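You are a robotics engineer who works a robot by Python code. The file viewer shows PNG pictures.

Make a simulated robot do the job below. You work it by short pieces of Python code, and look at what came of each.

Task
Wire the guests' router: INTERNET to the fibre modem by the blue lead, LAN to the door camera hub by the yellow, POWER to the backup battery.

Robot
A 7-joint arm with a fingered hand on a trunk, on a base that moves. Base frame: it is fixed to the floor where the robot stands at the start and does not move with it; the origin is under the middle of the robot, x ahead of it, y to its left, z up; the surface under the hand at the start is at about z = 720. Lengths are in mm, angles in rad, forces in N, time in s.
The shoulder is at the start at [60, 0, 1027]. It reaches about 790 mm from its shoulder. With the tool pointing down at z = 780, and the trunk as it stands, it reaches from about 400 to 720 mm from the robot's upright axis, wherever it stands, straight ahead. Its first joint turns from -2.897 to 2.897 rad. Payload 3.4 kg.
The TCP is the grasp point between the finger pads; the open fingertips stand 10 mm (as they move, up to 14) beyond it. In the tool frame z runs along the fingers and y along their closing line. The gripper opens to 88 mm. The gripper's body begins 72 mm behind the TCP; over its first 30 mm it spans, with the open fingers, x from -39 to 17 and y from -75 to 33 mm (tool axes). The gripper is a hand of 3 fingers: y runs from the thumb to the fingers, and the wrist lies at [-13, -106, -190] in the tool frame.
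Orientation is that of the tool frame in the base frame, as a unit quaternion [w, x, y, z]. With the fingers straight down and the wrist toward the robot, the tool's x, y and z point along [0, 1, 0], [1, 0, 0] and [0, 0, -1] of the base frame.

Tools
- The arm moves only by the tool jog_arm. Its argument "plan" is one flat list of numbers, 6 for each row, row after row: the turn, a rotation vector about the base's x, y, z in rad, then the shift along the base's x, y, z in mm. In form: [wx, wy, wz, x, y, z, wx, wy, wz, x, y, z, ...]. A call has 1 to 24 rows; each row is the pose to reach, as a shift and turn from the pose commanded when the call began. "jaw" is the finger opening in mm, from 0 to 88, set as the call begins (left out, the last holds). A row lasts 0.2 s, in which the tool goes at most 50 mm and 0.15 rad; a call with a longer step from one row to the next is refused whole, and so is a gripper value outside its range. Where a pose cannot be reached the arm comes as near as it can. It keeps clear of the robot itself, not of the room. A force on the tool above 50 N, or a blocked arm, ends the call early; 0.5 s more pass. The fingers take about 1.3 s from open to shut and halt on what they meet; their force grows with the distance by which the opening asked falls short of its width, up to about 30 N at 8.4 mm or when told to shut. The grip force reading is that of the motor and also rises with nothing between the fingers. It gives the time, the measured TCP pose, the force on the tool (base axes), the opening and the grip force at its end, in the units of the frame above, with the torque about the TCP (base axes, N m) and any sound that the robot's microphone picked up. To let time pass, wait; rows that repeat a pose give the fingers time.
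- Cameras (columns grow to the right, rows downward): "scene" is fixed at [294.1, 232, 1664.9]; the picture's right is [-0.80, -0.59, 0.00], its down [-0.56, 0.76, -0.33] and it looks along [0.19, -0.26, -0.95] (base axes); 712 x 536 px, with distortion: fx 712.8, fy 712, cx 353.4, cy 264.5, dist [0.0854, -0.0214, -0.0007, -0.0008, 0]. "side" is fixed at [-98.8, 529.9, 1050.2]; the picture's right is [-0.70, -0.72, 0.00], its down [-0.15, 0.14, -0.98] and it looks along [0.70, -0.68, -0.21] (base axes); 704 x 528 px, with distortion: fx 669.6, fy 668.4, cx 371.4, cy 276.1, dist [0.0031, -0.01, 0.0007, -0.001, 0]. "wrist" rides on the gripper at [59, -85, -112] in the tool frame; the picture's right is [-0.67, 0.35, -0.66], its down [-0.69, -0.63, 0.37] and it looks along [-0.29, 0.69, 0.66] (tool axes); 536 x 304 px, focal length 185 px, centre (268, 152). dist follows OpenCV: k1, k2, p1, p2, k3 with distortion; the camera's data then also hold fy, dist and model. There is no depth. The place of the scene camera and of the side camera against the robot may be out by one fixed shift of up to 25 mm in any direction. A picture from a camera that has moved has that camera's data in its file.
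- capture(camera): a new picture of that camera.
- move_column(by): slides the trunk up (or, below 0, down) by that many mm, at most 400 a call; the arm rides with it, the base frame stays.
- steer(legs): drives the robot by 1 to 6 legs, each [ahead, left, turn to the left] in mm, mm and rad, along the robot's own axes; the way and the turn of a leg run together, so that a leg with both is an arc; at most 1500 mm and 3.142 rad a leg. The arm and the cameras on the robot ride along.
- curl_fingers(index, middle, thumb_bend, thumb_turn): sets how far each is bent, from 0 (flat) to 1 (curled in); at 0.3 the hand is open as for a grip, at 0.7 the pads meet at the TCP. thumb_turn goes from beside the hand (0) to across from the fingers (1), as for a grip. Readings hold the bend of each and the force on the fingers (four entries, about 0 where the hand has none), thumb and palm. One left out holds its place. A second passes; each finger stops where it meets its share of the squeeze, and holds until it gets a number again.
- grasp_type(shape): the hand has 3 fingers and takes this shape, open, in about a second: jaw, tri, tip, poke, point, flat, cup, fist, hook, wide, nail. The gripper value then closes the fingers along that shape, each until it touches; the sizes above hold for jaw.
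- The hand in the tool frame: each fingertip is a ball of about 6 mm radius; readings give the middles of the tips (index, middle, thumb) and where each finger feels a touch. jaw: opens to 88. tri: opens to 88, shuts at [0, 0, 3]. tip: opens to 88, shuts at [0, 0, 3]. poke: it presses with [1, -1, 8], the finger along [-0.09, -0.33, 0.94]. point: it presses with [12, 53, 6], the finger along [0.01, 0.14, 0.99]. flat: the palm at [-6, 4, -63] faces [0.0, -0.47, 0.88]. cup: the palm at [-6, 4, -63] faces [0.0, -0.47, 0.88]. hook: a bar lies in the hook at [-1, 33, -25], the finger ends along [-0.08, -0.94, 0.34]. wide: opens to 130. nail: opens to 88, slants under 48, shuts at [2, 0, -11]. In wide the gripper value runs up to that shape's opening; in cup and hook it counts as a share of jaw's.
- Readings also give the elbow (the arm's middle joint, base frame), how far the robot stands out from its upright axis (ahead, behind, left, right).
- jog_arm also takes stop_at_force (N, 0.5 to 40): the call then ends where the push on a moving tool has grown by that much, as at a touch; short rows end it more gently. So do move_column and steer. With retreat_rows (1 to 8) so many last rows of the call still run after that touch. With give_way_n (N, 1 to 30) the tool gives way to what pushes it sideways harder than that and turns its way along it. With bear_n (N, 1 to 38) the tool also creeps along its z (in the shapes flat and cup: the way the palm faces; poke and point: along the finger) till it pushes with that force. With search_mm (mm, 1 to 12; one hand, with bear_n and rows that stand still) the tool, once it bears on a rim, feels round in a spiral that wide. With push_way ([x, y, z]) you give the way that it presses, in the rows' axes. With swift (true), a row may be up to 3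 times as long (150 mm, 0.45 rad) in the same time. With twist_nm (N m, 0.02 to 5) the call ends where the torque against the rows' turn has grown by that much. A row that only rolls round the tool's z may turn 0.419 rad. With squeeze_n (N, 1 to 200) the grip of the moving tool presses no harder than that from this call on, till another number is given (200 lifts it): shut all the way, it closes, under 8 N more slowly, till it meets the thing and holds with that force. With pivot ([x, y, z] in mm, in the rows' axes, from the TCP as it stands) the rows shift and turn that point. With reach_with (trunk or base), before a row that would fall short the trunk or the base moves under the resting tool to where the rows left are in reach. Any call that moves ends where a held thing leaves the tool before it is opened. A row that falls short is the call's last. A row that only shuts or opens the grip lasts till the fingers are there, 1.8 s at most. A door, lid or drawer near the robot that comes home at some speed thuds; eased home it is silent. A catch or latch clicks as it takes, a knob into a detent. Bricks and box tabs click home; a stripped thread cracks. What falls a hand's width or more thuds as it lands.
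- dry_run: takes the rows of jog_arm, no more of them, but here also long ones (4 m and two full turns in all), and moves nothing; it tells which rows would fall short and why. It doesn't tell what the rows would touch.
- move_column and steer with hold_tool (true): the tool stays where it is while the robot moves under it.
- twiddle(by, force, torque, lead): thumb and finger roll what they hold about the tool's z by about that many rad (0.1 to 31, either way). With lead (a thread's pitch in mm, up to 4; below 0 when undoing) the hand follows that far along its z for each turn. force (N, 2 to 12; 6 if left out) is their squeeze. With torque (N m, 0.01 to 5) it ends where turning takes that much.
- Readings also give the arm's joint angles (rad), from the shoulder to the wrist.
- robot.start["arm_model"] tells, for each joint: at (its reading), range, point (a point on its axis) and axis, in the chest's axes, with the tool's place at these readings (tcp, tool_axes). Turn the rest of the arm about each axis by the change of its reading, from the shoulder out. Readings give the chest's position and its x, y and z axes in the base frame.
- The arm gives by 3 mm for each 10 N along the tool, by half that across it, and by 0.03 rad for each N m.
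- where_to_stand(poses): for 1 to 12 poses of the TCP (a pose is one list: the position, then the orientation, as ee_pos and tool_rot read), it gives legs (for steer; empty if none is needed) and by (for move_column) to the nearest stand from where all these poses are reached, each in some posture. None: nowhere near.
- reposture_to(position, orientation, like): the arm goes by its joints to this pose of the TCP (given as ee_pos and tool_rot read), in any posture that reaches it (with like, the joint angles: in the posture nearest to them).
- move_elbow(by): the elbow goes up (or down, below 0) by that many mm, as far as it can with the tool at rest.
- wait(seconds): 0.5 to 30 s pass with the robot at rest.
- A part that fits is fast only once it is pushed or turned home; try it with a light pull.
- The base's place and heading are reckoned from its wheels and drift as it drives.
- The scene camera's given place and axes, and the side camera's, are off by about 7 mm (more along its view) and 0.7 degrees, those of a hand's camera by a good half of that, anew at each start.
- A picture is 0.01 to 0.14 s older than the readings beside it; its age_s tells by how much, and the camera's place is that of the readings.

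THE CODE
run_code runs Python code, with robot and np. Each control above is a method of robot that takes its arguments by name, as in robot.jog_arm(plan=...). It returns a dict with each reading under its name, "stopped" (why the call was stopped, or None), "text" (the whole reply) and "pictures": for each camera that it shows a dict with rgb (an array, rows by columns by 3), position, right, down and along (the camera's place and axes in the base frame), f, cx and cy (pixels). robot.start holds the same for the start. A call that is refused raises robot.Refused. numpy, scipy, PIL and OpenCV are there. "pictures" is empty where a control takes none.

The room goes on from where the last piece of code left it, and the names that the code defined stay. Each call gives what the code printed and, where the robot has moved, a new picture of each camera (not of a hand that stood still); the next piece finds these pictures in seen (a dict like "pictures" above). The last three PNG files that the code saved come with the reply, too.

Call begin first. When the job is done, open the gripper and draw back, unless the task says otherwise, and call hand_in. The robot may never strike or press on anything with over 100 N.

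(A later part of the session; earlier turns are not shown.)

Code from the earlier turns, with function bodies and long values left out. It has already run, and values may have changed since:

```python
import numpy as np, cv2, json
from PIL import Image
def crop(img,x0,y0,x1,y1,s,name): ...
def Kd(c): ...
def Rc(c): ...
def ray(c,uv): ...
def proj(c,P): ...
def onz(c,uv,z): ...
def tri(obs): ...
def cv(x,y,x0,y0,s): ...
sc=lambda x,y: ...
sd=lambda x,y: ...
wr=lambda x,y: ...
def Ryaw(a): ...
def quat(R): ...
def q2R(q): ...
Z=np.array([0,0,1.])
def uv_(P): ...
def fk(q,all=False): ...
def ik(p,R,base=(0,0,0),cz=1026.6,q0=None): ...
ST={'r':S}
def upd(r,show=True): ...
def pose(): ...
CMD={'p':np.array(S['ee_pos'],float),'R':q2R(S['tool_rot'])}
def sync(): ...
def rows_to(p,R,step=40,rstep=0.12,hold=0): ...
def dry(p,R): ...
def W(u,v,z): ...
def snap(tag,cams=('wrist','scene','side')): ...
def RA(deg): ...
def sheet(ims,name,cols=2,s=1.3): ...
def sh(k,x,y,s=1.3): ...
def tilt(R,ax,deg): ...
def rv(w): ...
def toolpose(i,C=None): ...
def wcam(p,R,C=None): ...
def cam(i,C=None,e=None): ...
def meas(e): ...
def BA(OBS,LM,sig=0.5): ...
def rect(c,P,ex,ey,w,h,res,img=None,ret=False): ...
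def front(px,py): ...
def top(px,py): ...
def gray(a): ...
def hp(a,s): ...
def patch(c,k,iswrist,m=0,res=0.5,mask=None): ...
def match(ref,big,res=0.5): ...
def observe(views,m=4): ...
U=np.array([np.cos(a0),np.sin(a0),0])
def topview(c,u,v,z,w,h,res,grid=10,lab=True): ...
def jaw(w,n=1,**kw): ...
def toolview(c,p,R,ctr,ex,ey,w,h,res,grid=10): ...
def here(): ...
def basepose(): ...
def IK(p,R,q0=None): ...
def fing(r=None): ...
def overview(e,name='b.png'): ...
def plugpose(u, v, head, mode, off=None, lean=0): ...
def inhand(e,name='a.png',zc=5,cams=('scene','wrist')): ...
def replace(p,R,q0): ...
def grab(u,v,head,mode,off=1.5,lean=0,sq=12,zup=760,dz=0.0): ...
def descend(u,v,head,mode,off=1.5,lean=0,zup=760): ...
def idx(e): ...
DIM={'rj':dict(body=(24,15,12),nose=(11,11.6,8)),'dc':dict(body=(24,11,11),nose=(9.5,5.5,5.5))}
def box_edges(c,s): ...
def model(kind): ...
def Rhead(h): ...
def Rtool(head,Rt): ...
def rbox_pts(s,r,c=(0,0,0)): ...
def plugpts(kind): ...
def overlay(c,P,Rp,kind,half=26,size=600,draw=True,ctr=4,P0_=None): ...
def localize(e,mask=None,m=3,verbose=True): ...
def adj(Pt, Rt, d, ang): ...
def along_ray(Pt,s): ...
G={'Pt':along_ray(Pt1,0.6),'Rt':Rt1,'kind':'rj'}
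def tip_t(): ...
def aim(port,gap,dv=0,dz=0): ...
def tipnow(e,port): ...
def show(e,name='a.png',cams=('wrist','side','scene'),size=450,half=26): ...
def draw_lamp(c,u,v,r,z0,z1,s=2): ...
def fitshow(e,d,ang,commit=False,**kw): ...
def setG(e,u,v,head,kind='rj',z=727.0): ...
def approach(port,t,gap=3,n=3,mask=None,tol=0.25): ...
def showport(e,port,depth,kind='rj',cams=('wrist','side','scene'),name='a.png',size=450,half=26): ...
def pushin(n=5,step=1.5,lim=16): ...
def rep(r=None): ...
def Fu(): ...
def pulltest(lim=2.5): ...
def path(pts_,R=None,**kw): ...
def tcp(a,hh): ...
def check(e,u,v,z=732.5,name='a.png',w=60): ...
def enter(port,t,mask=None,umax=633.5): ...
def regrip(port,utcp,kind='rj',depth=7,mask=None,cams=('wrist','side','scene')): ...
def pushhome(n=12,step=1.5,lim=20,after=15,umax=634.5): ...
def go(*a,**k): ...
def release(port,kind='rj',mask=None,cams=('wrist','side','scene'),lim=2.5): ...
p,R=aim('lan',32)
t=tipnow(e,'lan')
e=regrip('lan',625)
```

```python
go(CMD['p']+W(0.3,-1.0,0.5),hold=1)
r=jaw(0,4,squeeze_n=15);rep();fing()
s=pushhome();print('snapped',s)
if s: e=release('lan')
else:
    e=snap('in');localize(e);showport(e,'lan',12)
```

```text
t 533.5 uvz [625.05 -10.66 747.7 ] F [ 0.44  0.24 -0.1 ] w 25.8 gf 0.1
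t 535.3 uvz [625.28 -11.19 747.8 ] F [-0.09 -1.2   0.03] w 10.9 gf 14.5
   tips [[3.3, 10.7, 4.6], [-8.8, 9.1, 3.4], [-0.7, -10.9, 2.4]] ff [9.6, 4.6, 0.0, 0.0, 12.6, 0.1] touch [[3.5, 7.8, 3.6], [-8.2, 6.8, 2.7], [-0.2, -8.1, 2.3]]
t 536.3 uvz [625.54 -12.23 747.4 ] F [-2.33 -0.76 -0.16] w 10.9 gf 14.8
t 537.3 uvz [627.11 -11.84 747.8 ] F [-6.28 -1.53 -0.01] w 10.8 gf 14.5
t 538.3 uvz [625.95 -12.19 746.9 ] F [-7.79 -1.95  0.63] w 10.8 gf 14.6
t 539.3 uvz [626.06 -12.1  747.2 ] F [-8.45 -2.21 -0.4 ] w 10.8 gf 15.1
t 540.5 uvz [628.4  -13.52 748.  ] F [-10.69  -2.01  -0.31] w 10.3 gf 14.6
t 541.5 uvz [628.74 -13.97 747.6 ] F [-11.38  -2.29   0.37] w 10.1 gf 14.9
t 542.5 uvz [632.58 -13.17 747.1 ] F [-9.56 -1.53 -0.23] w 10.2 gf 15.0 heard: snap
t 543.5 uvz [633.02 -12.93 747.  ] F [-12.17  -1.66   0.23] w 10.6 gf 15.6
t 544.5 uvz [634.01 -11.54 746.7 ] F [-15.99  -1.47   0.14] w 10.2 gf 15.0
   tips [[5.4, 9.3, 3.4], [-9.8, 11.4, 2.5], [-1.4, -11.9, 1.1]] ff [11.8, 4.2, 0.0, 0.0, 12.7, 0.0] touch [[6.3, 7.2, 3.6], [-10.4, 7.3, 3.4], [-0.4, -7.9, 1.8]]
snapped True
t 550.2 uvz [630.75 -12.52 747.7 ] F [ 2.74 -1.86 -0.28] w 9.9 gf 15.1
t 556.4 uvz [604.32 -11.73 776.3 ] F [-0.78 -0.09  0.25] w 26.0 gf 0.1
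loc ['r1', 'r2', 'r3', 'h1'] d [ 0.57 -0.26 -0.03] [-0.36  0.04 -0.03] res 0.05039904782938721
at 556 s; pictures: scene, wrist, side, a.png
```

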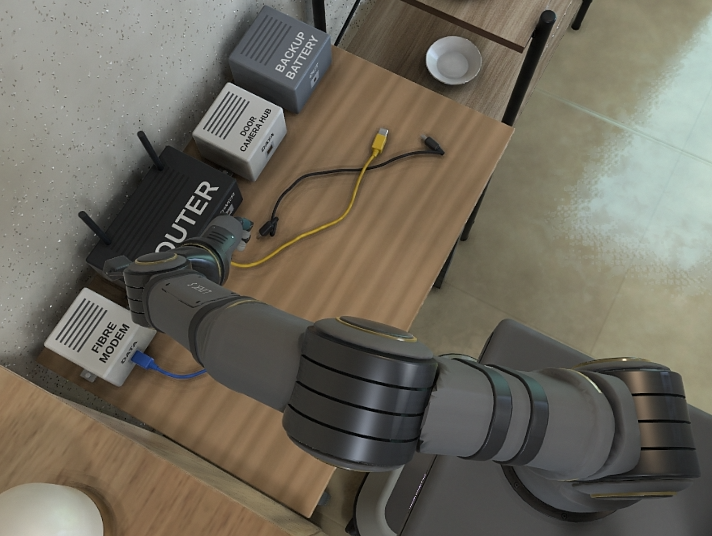

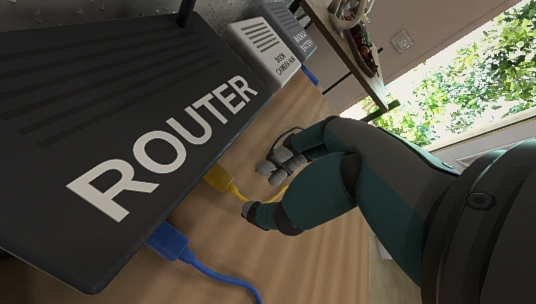

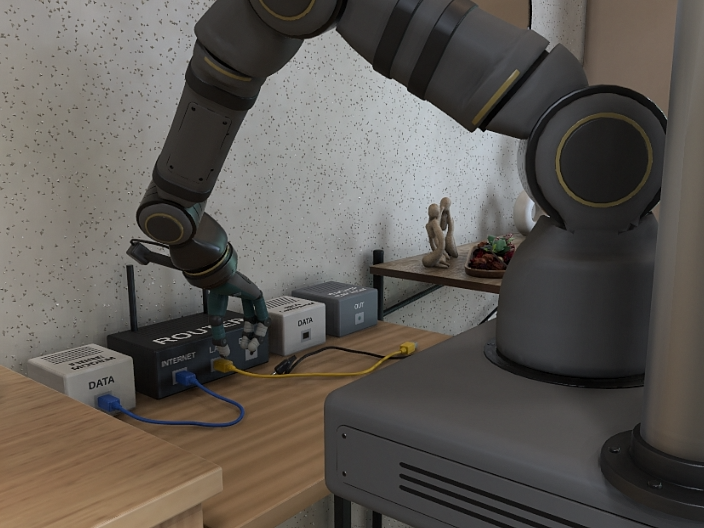

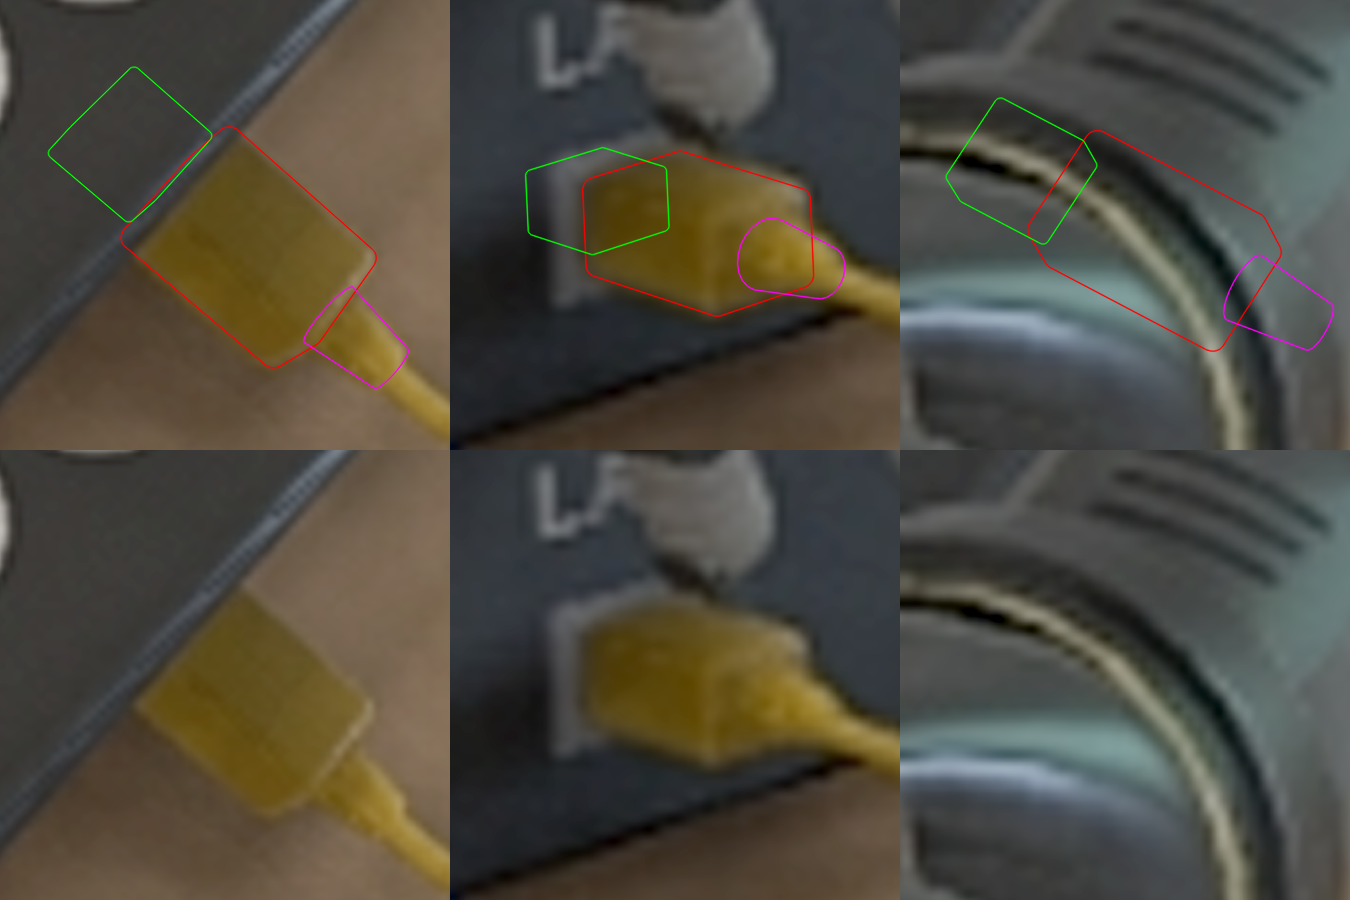

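```python
import inspect
e=snap('ov');overview(e)
Image.fromarray(e['side']['rgb']).save('a.png')
rep()
print(DIM, G)
```

```text
t 556.4 uvz [604.32 -11.73 776.3 ] F [-0.78 -0.09  0.25] w 26.0 gf 0.1
{'rj': {'body': (24, 15, 12), 'nose': (12, 11.6, 8)}, 'dc': {'body': (24, 11, 11), 'nose': (9.5, 5.5, 5.5)}} {'Pt': array([-0.75,  0.8 ,  3.03]), 'Rt': array([[ 1.  ,  0.04,  0.06],
       [ 0.04, -1.  ,  0.  ],
       [ 0.06, -0.  , -1.  ]]), 'kind': 'rj'}
at 556 s; pictures: b.png, a.png
```

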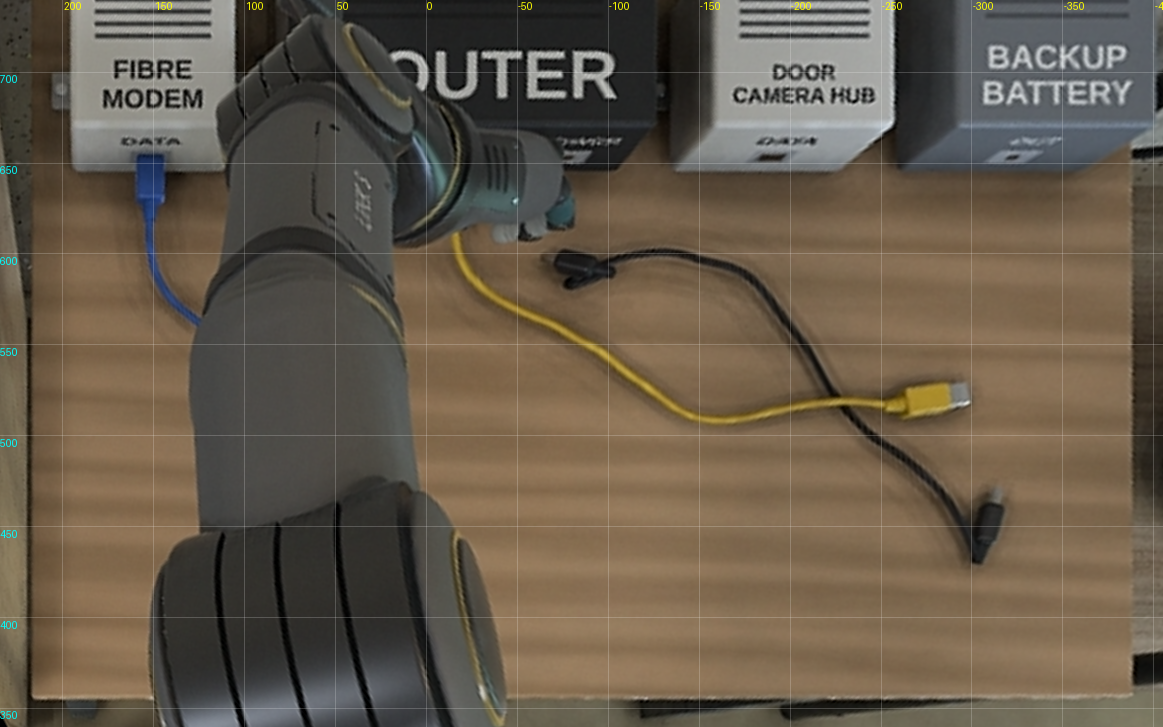

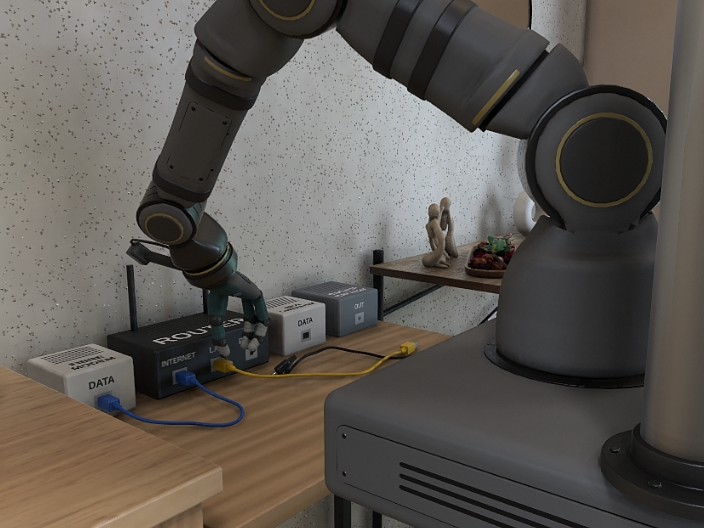

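```python
Image.fromarray(topview(cam('scene',e=e),519,-275,733,80,60,0.1)).save('a.png')
go(W(570,-30,860),RA(-90),hold=1)
print(ST['r']['joint angles'])
p,R=plugpose(519,-272,-80,'B',-1,4)
for z in (860,760,730):
    print(z,IK(p+z*Z,R),IK(p+z*Z,R,[0,.5,-.3,1.8,0,1.3,2.75]))
print(dry(p+860*Z,R))
```

```text
t 557.9 uvz [566.27 -27.05 860.2 ] F [-0.75  0.4  -0.1 ] w 26.0 gf 0.0
!! off by [-3.73  2.95  0.2 ] 0.004930680791737583
[-0.553, 0.586, -0.524, 1.784, -0.44, 0.963, 1.965]
860 (array([ 0.22,  1.06, -0.57,  1.  ,  0.  ,  1.61,  2.37]), np.float64(0.00478427791647454)) (array([ 0.31,  1.02, -0.38,  1.  , -0.15,  1.61,  2.45]), np.float64(0.003881791330262957))
760 (array([ 0.26,  1.26, -0.5 ,  0.94,  0.02,  1.47,  2.46]), np.float64(0.005354861150014089)) (array([ 0.33,  1.23, -0.35,  0.95, -0.11,  1.47,  2.51]), np.float64(0.004438085172570626))
730 (array([ 0.29,  1.34, -0.47,  0.89,  0.02,  1.44,  2.48]), np.float64(0.00603265424885681)) (array([ 0.34,  1.32, -0.34,  0.89, -0.1 ,  1.44,  2.53]), np.float64(0.0050793995150846625))
every row is in reach
fingertips at the last pose, as now bent (base frame): [[533.0, -211.0, 856.0], [528.0, -198.0, 856.0], [568.0, -195.0, 858.0]]
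at 558 s; pictures: scene, wrist, side, a.png
```

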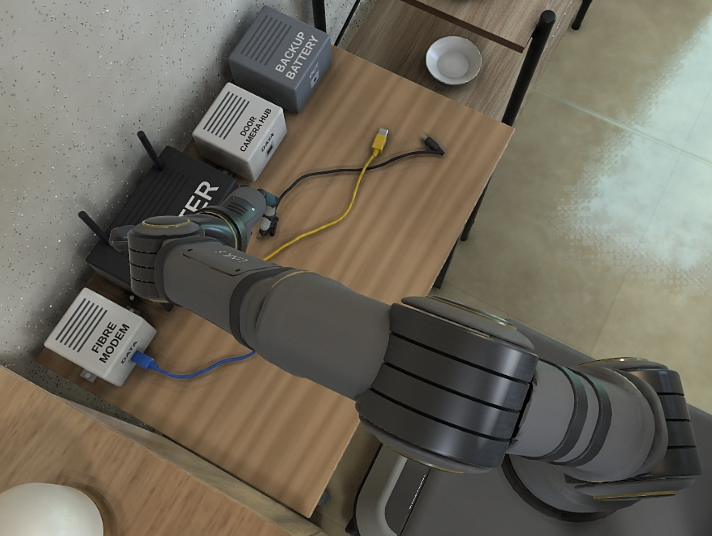

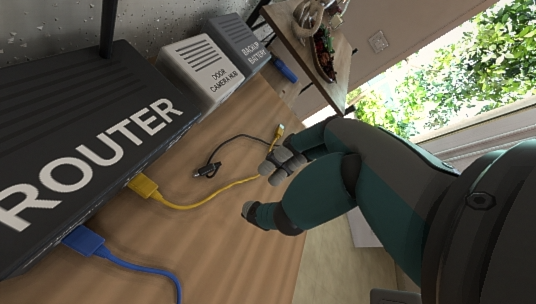

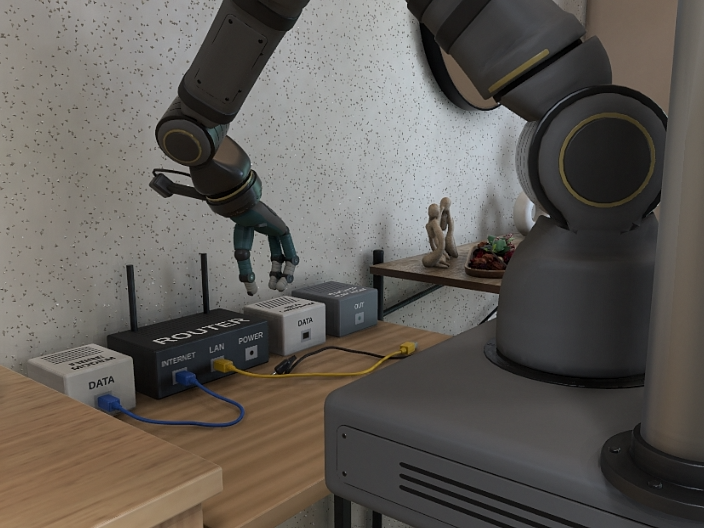

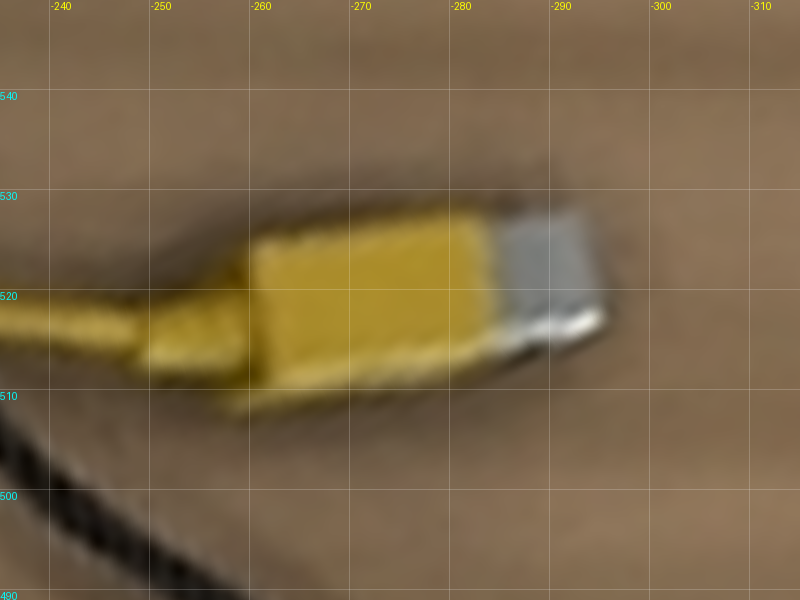

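```python
p,R=plugpose(519.5,-272,-81,'B',-1,4)
go(p+860*Z,R,hold=1,jaw=30,show=False)
go(p+765*Z,R,step=20,hold=2)
print(ST['r']['joint angles'])
e=snap('y2');localize(e)
sheet([topview(cam(idx(e)),519,-275,733,70,50,0.1),topview(cam('scene',e=e),519,-275,733,70,50,0.1)],'a.png',2,1)
```

```text
t 562.5 uvz [ 518.91 -272.55  764.4 ] F [ 0.17 -0.14 -0.77] w 29.5 gf 0.1
[0.209, 1.279, -0.62, 0.951, 0.148, 1.485, 2.416]
no landmarks
at 563 s; pictures: scene, wrist, side, a.png
```

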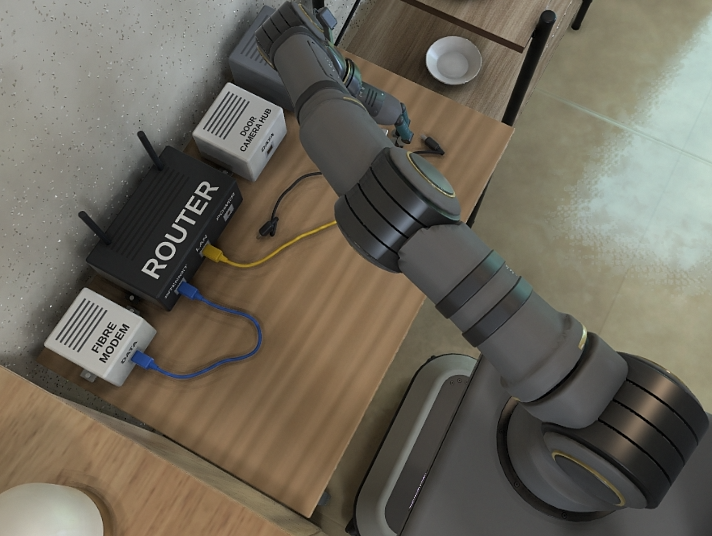

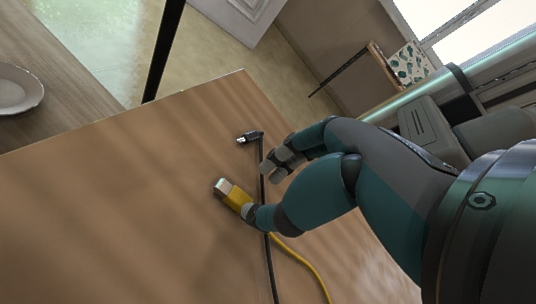

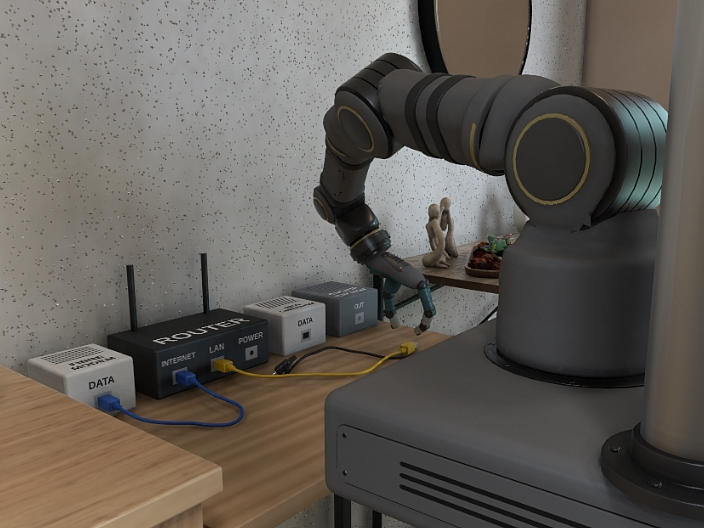

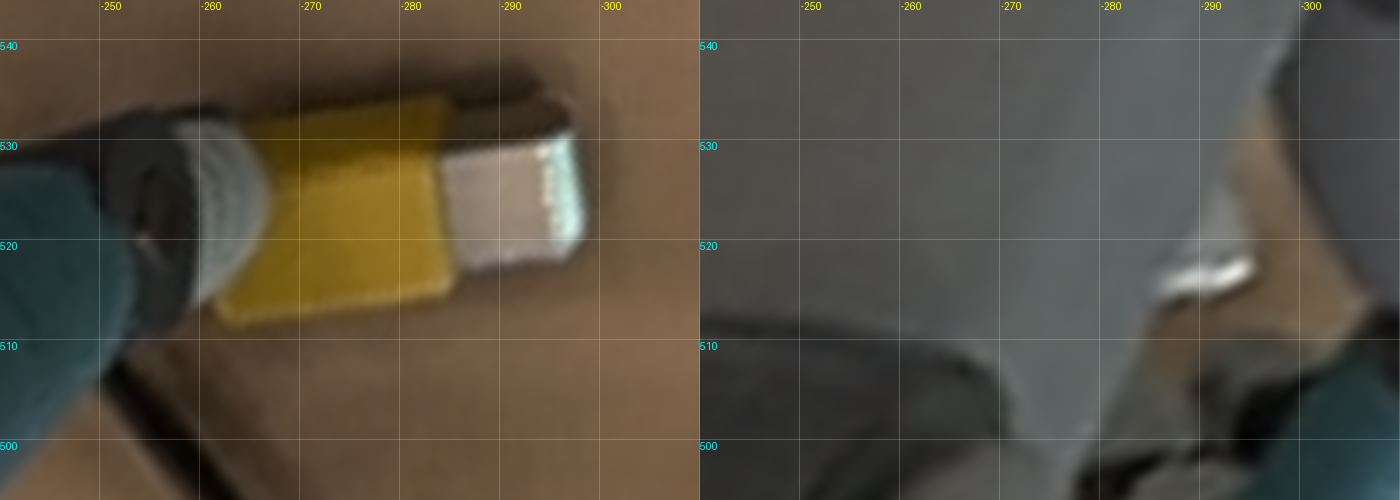

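```python
e0=descend(520.2,-272.6,-82,'B',off=1,lean=4)
check(e0,520,-274)
```

```text
STOP: stopped in row 11: the force on the tool changed by as much as was asked; the commanded pose now lies on the row's line, as far along as the tool got
t 567.1 uvz [ 517.87 -273.53  730.3 ] F [ 0.09 -0.11  0.1 ] w 29.9 gf 0.1
   tips [[5.6, 20.9, 4.1], [-8.3, 21.0, 3.3], [0.0, -20.8, 1.9]] ff [0.0, 1.2, 0.0, 0.0, 0.0, 0.0] touch [None, [-13.4, 18.5, 10.0], None]
at 567 s; pictures: scene, wrist, side, a.png
```

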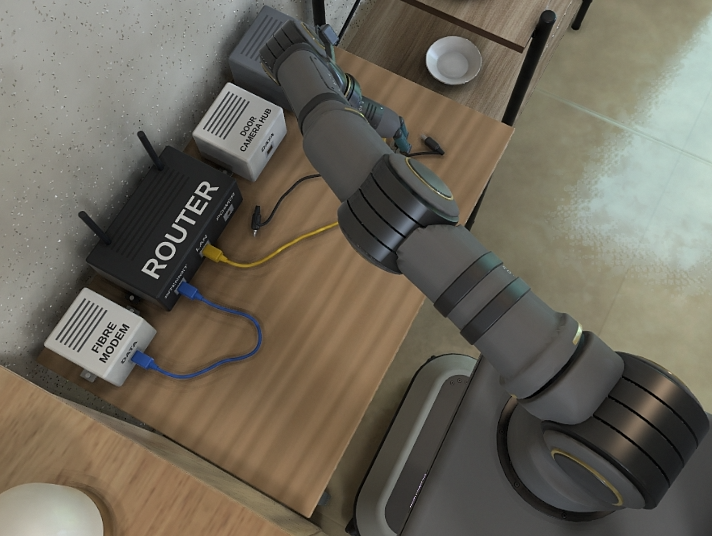

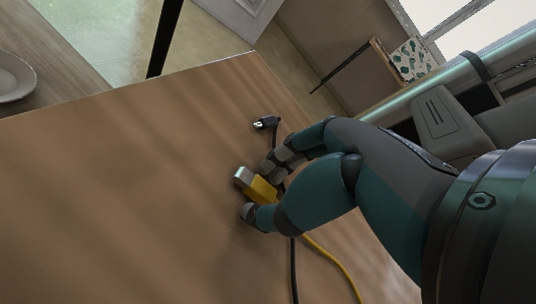

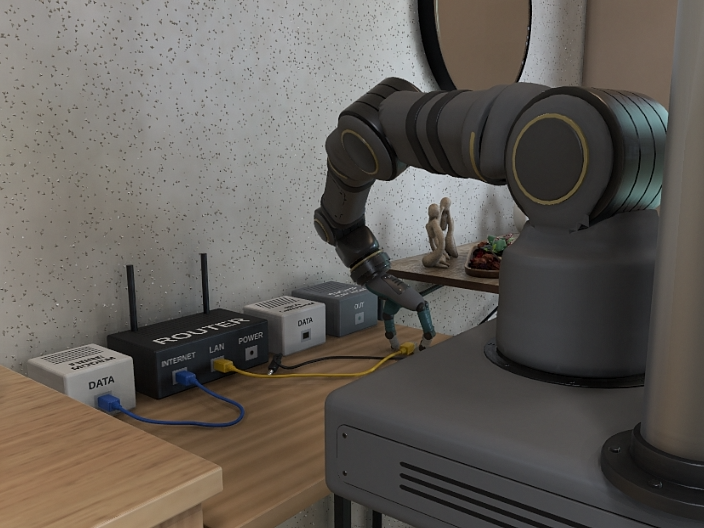

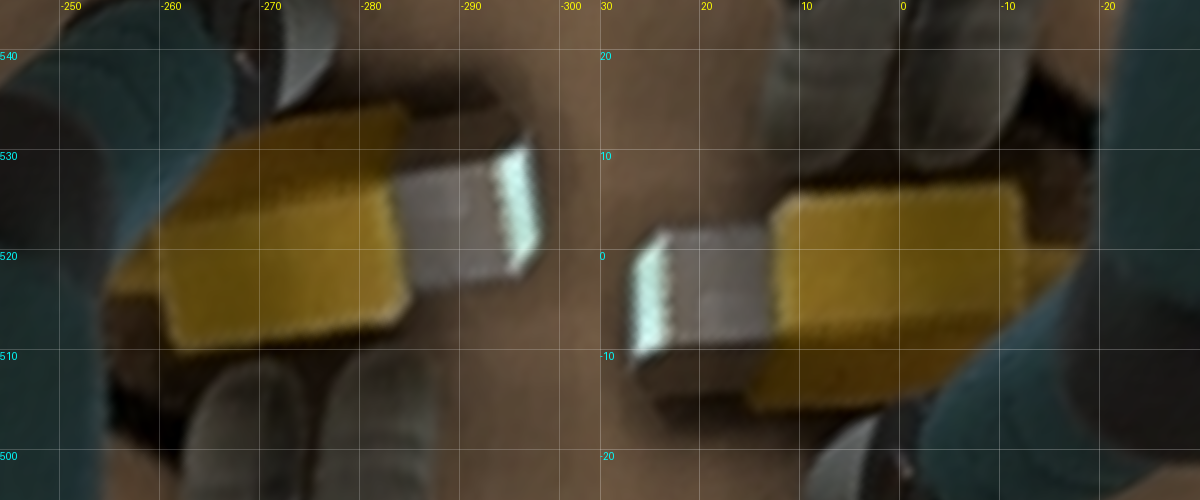

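```python
setG(e0,518.4,-272.2,-81.5)
jaw(0,4,squeeze_n=12);rep();fing()
go(CMD['p']+20*Z,step=5,hold=2);fing()
e=snap('held');show(e)
```

```text
Pt [-0.38 -0.55  3.61]
t 568.8 uvz [ 518.11 -273.25  730.5 ] F [-0.63 -0.17  2.06] w 7.1 gf 11.7
   tips [[4.4, 7.9, 4.0], [-8.6, 9.9, 3.1], [-0.1, -13.1, 2.5]] ff [9.8, 3.1, 0.0, 0.0, 12.9, 0.0] touch [[5.2, 4.4, 3.9], [-8.0, 6.1, 3.7], [0.0, -10.3, 3.0]]
t 570.0 uvz [ 521.28 -271.46  750.4 ] F [-0.34  0.03 -0.12] w 7.0 gf 12.7
   tips [[4.4, 7.9, 4.0], [-8.6, 9.9, 3.1], [-0.8, -13.2, 3.1]] ff [9.4, 3.4, 0.1, 0.0, 12.7, 0.1] touch [[4.8, 5.1, 4.8], [-9.0, 5.4, 2.9], [-0.2, -9.0, 3.2]]
at 570 s; pictures: scene, wrist, side, a.png
```

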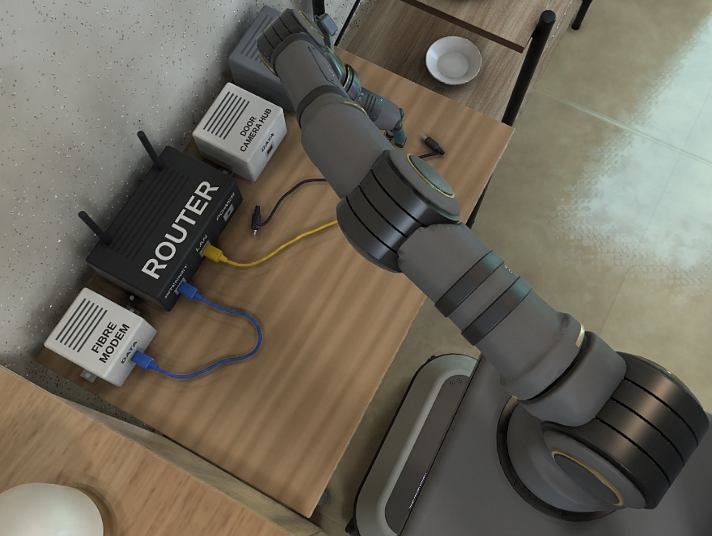

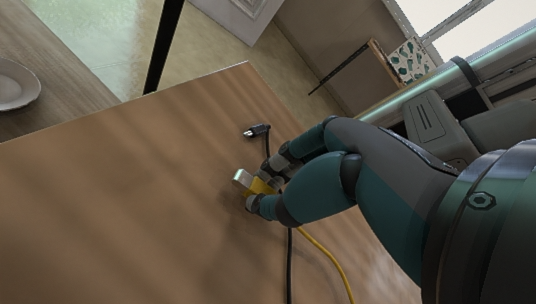

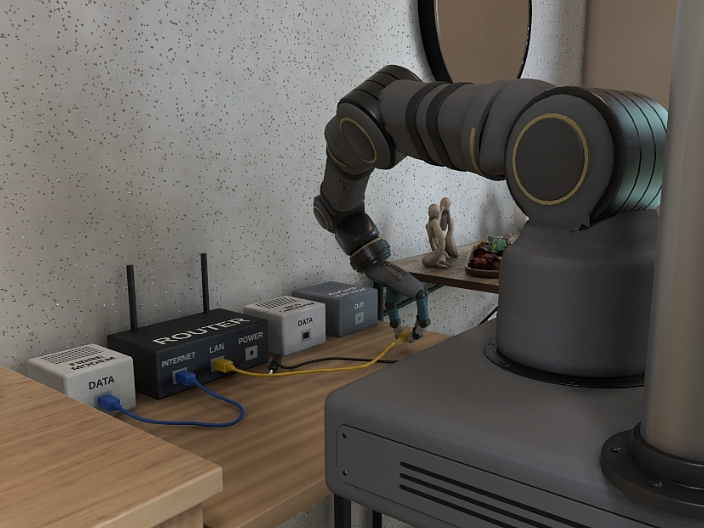

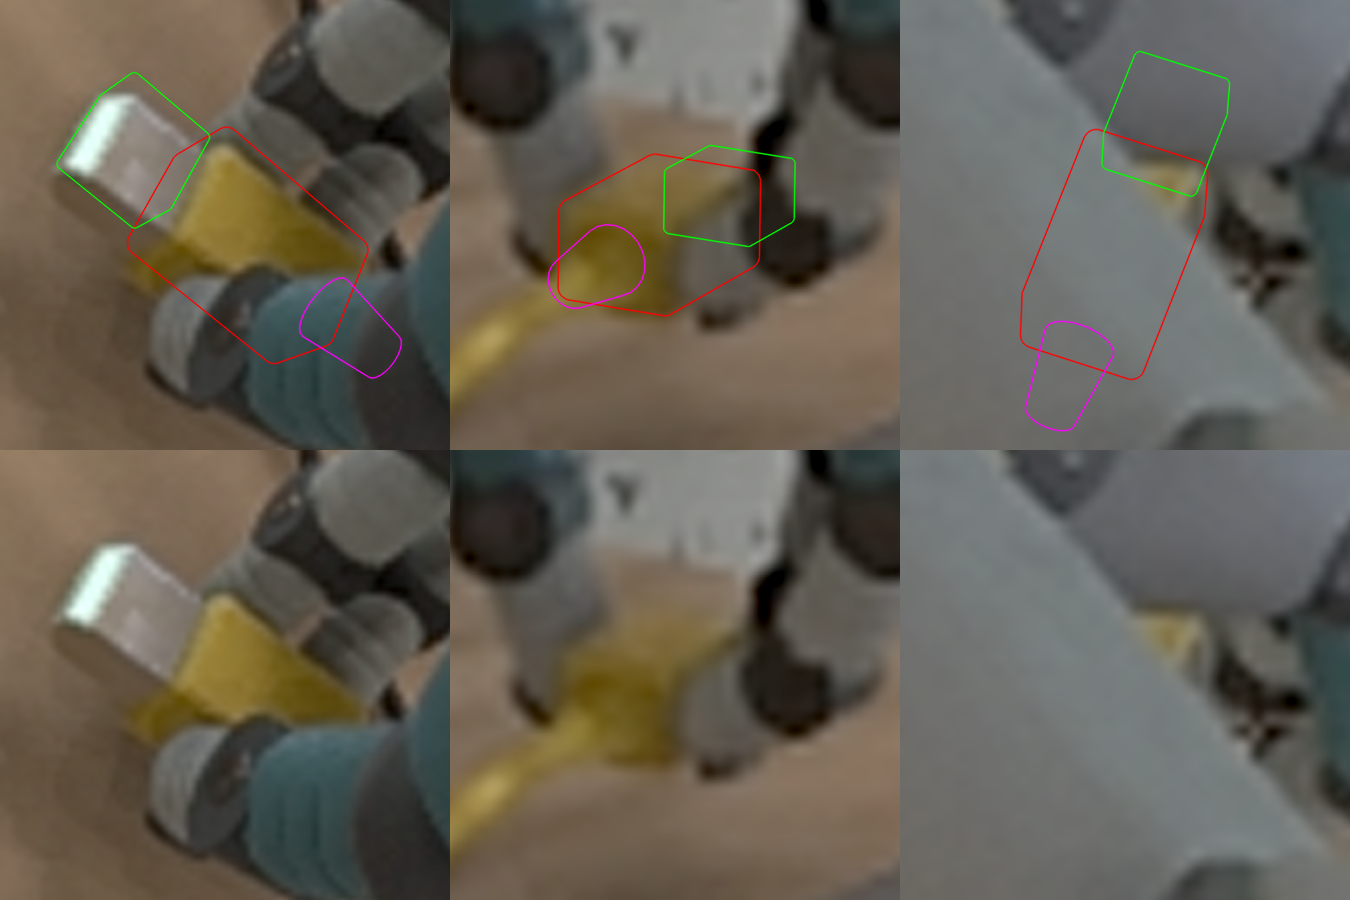

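```python
G['Pt']=G['Pt']+np.array([0,-1.7,0])
go(W(535,-250,775),Rtool(-55,G['Rt']),step=12,rstep=0.08,show=False,stop_at_force=6)
go(W(565,-195,768),Rtool(25,G['Rt']),step=12,rstep=0.08,hold=3,stop_at_force=6);fing()
print(ST['r']['joint angles'])
e=snap('held');localize(e);show(e)
```

```text
t 576.5 uvz [ 565.51 -192.19  767.8 ] F [-0.09  0.13 -0.63] w 6.2 gf 12.1
   tips [[4.7, 9.3, 4.1], [-8.6, 9.9, 3.1], [0.7, -12.6, 3.7]] ff [10.0, 3.5, 0.0, 0.0, 13.6, 0.0] touch [[5.2, 5.8, 4.1], [-9.1, 5.9, 2.7], [0.5, -8.6, 3.4]]
[-0.211, 0.812, -0.651, 1.943, -0.518, 0.079, 1.532]
loc ['hub', 'thub', 'h1'] d [-0.05 -0.33 -0.26] [ 0.11 -0.13 -0.16] res 0.035378928255653364
at 577 s; pictures: scene, wrist, side, a.png
```

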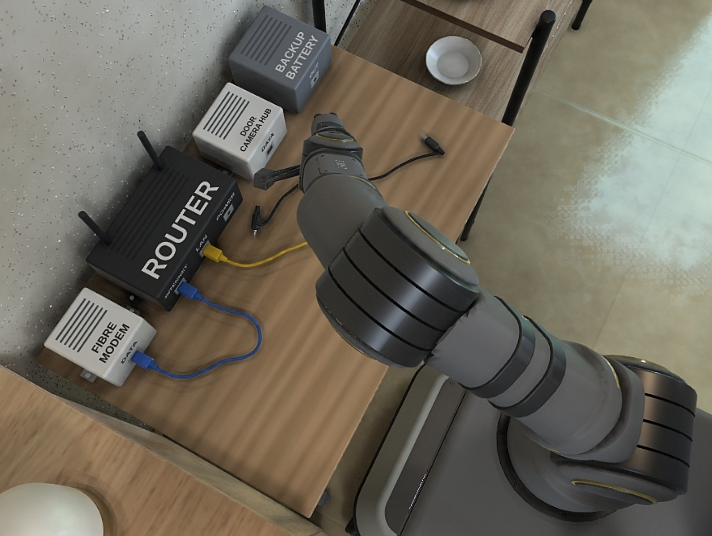

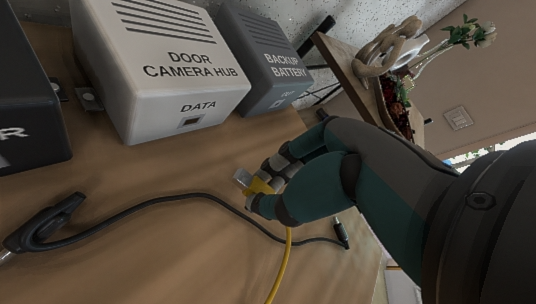

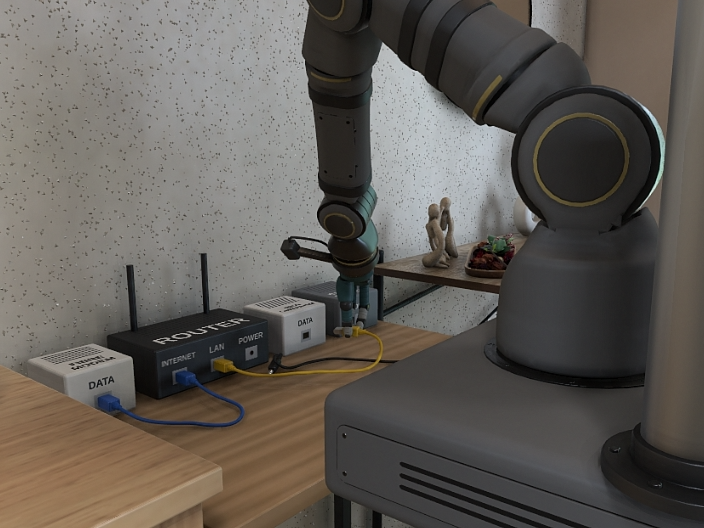

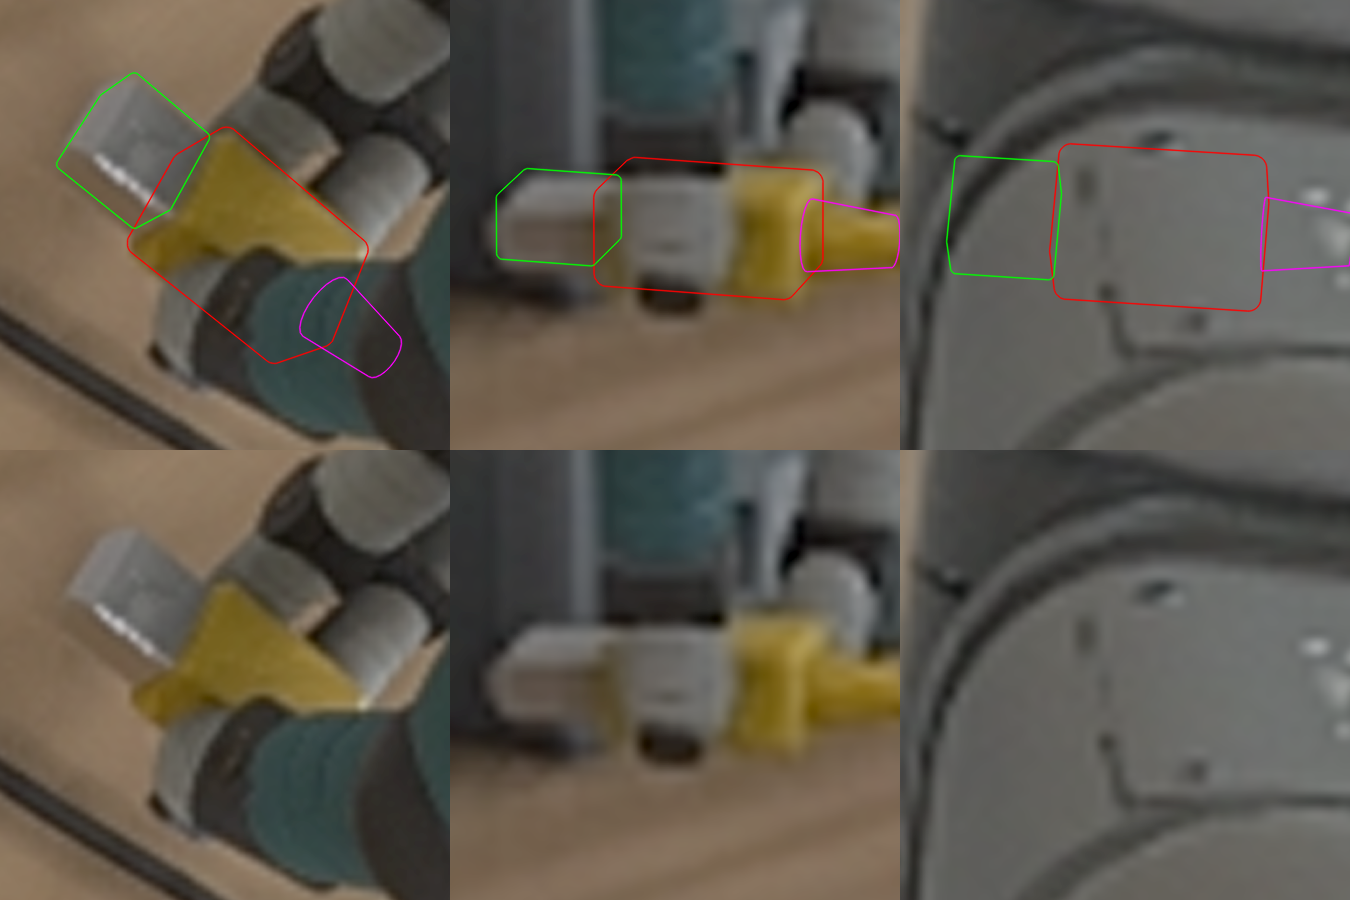

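```python
fitshow(e,[0.1,0.1,-0.4],[0,2.5,0],False,cams=('wrist','side'),size=620)
print(G)
```

```text
{'Pt': array([-0.38, -2.25,  3.61]), 'Rt': array([[ 1.  , -0.01,  0.07],
       [-0.01, -1.  , -0.  ],
       [ 0.07,  0.  , -1.  ]]), 'kind': 'rj'}
at 577 s; pictures: a.png
```

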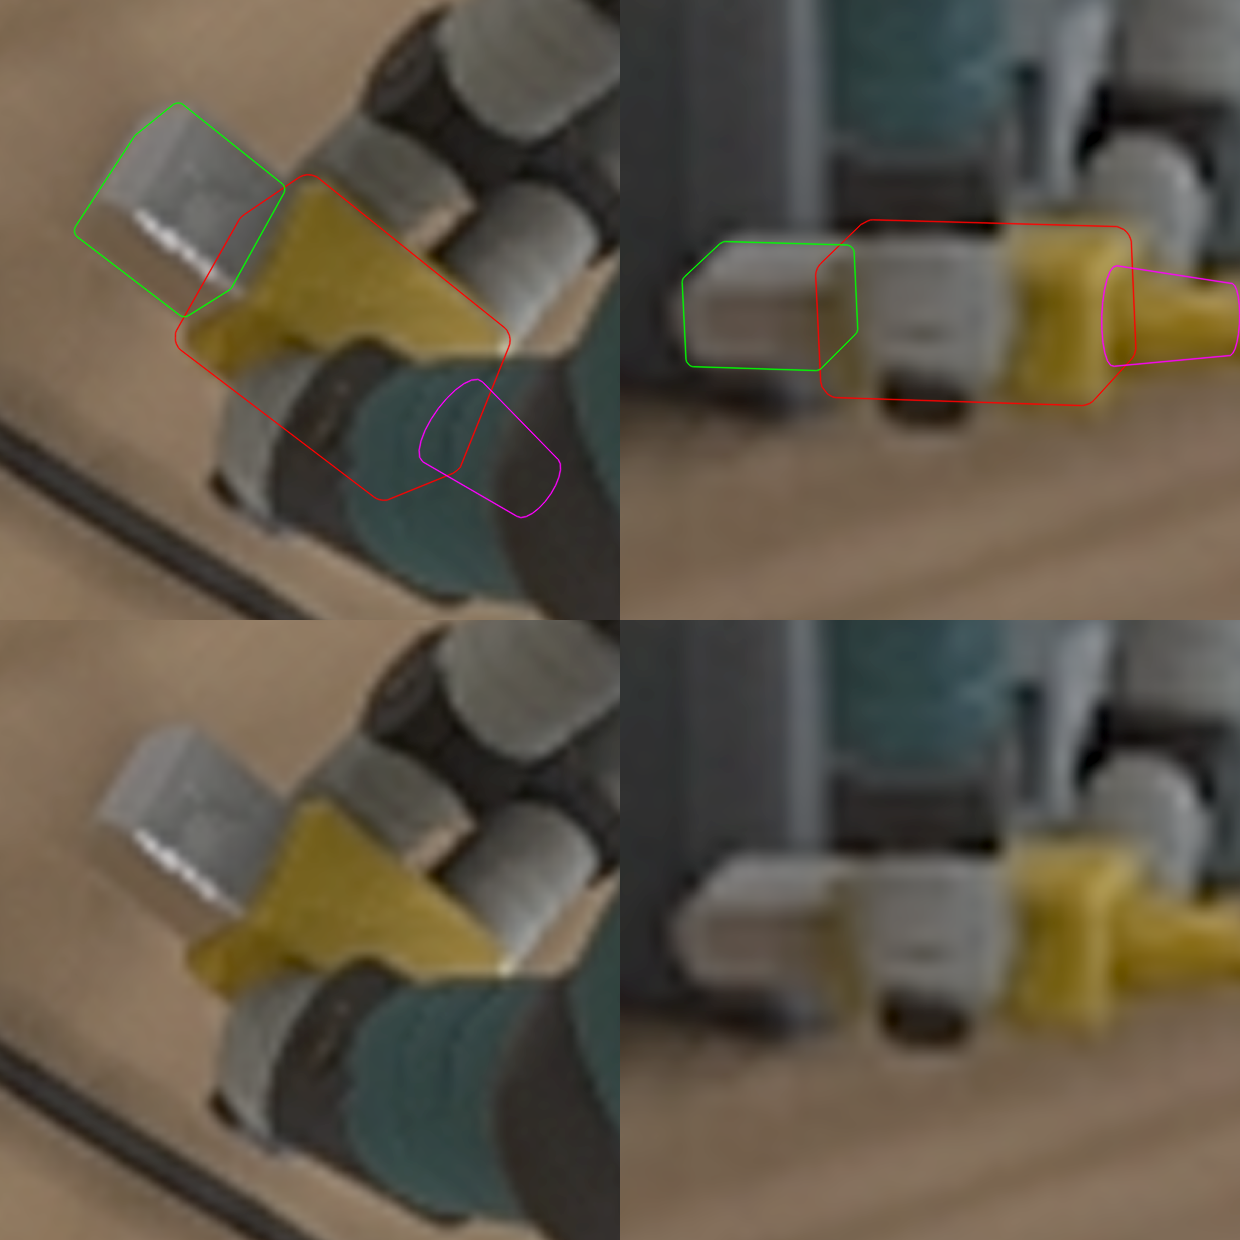

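```python
G['Pt'],G['Rt']=adj(G['Pt'],G['Rt'],[0.0,0.0,-0.25],[0,3,0])
p,R=aim('hub',32);print(uv_(p),IK(p,R),IK(p+40*U,R))
go(p+6*Z,R,step=10,rstep=0.07,show=False,stop_at_force=5)
go(p,R,step=4,hold=3,stop_at_force=5)
print(ST['r']['joint angles'])
e=snap('pre');localize(e);t=tipnow(e,'hub');show(e)
```

```text
[ 590.5  -184.56  747.57] (array([-0.25,  0.98, -0.63,  1.69, -0.31,  0.42,  1.82]), np.float64(0.0009912176997918152)) (array([-0.17,  1.06, -0.57,  1.48, -0.29,  0.54,  1.79]), np.float64(0.0017052053206885302))
t 579.6 uvz [ 591.47 -182.83  747.5 ] F [ 0.05  0.46 -0.22] w 6.2 gf 12.6
[-0.246, 0.983, -0.618, 1.689, -0.314, 0.424, 1.831]
loc ['h1'] d [-0.03  0.21 -0.24] [-0.03  0.07  0.07] res 0.003362264405268434
tip-port uvz [-31.41   1.87  -0.75] rpy deg [ 0.11 -0.03 -0.11]
at 580 s; pictures: scene, wrist, side, a.png
```

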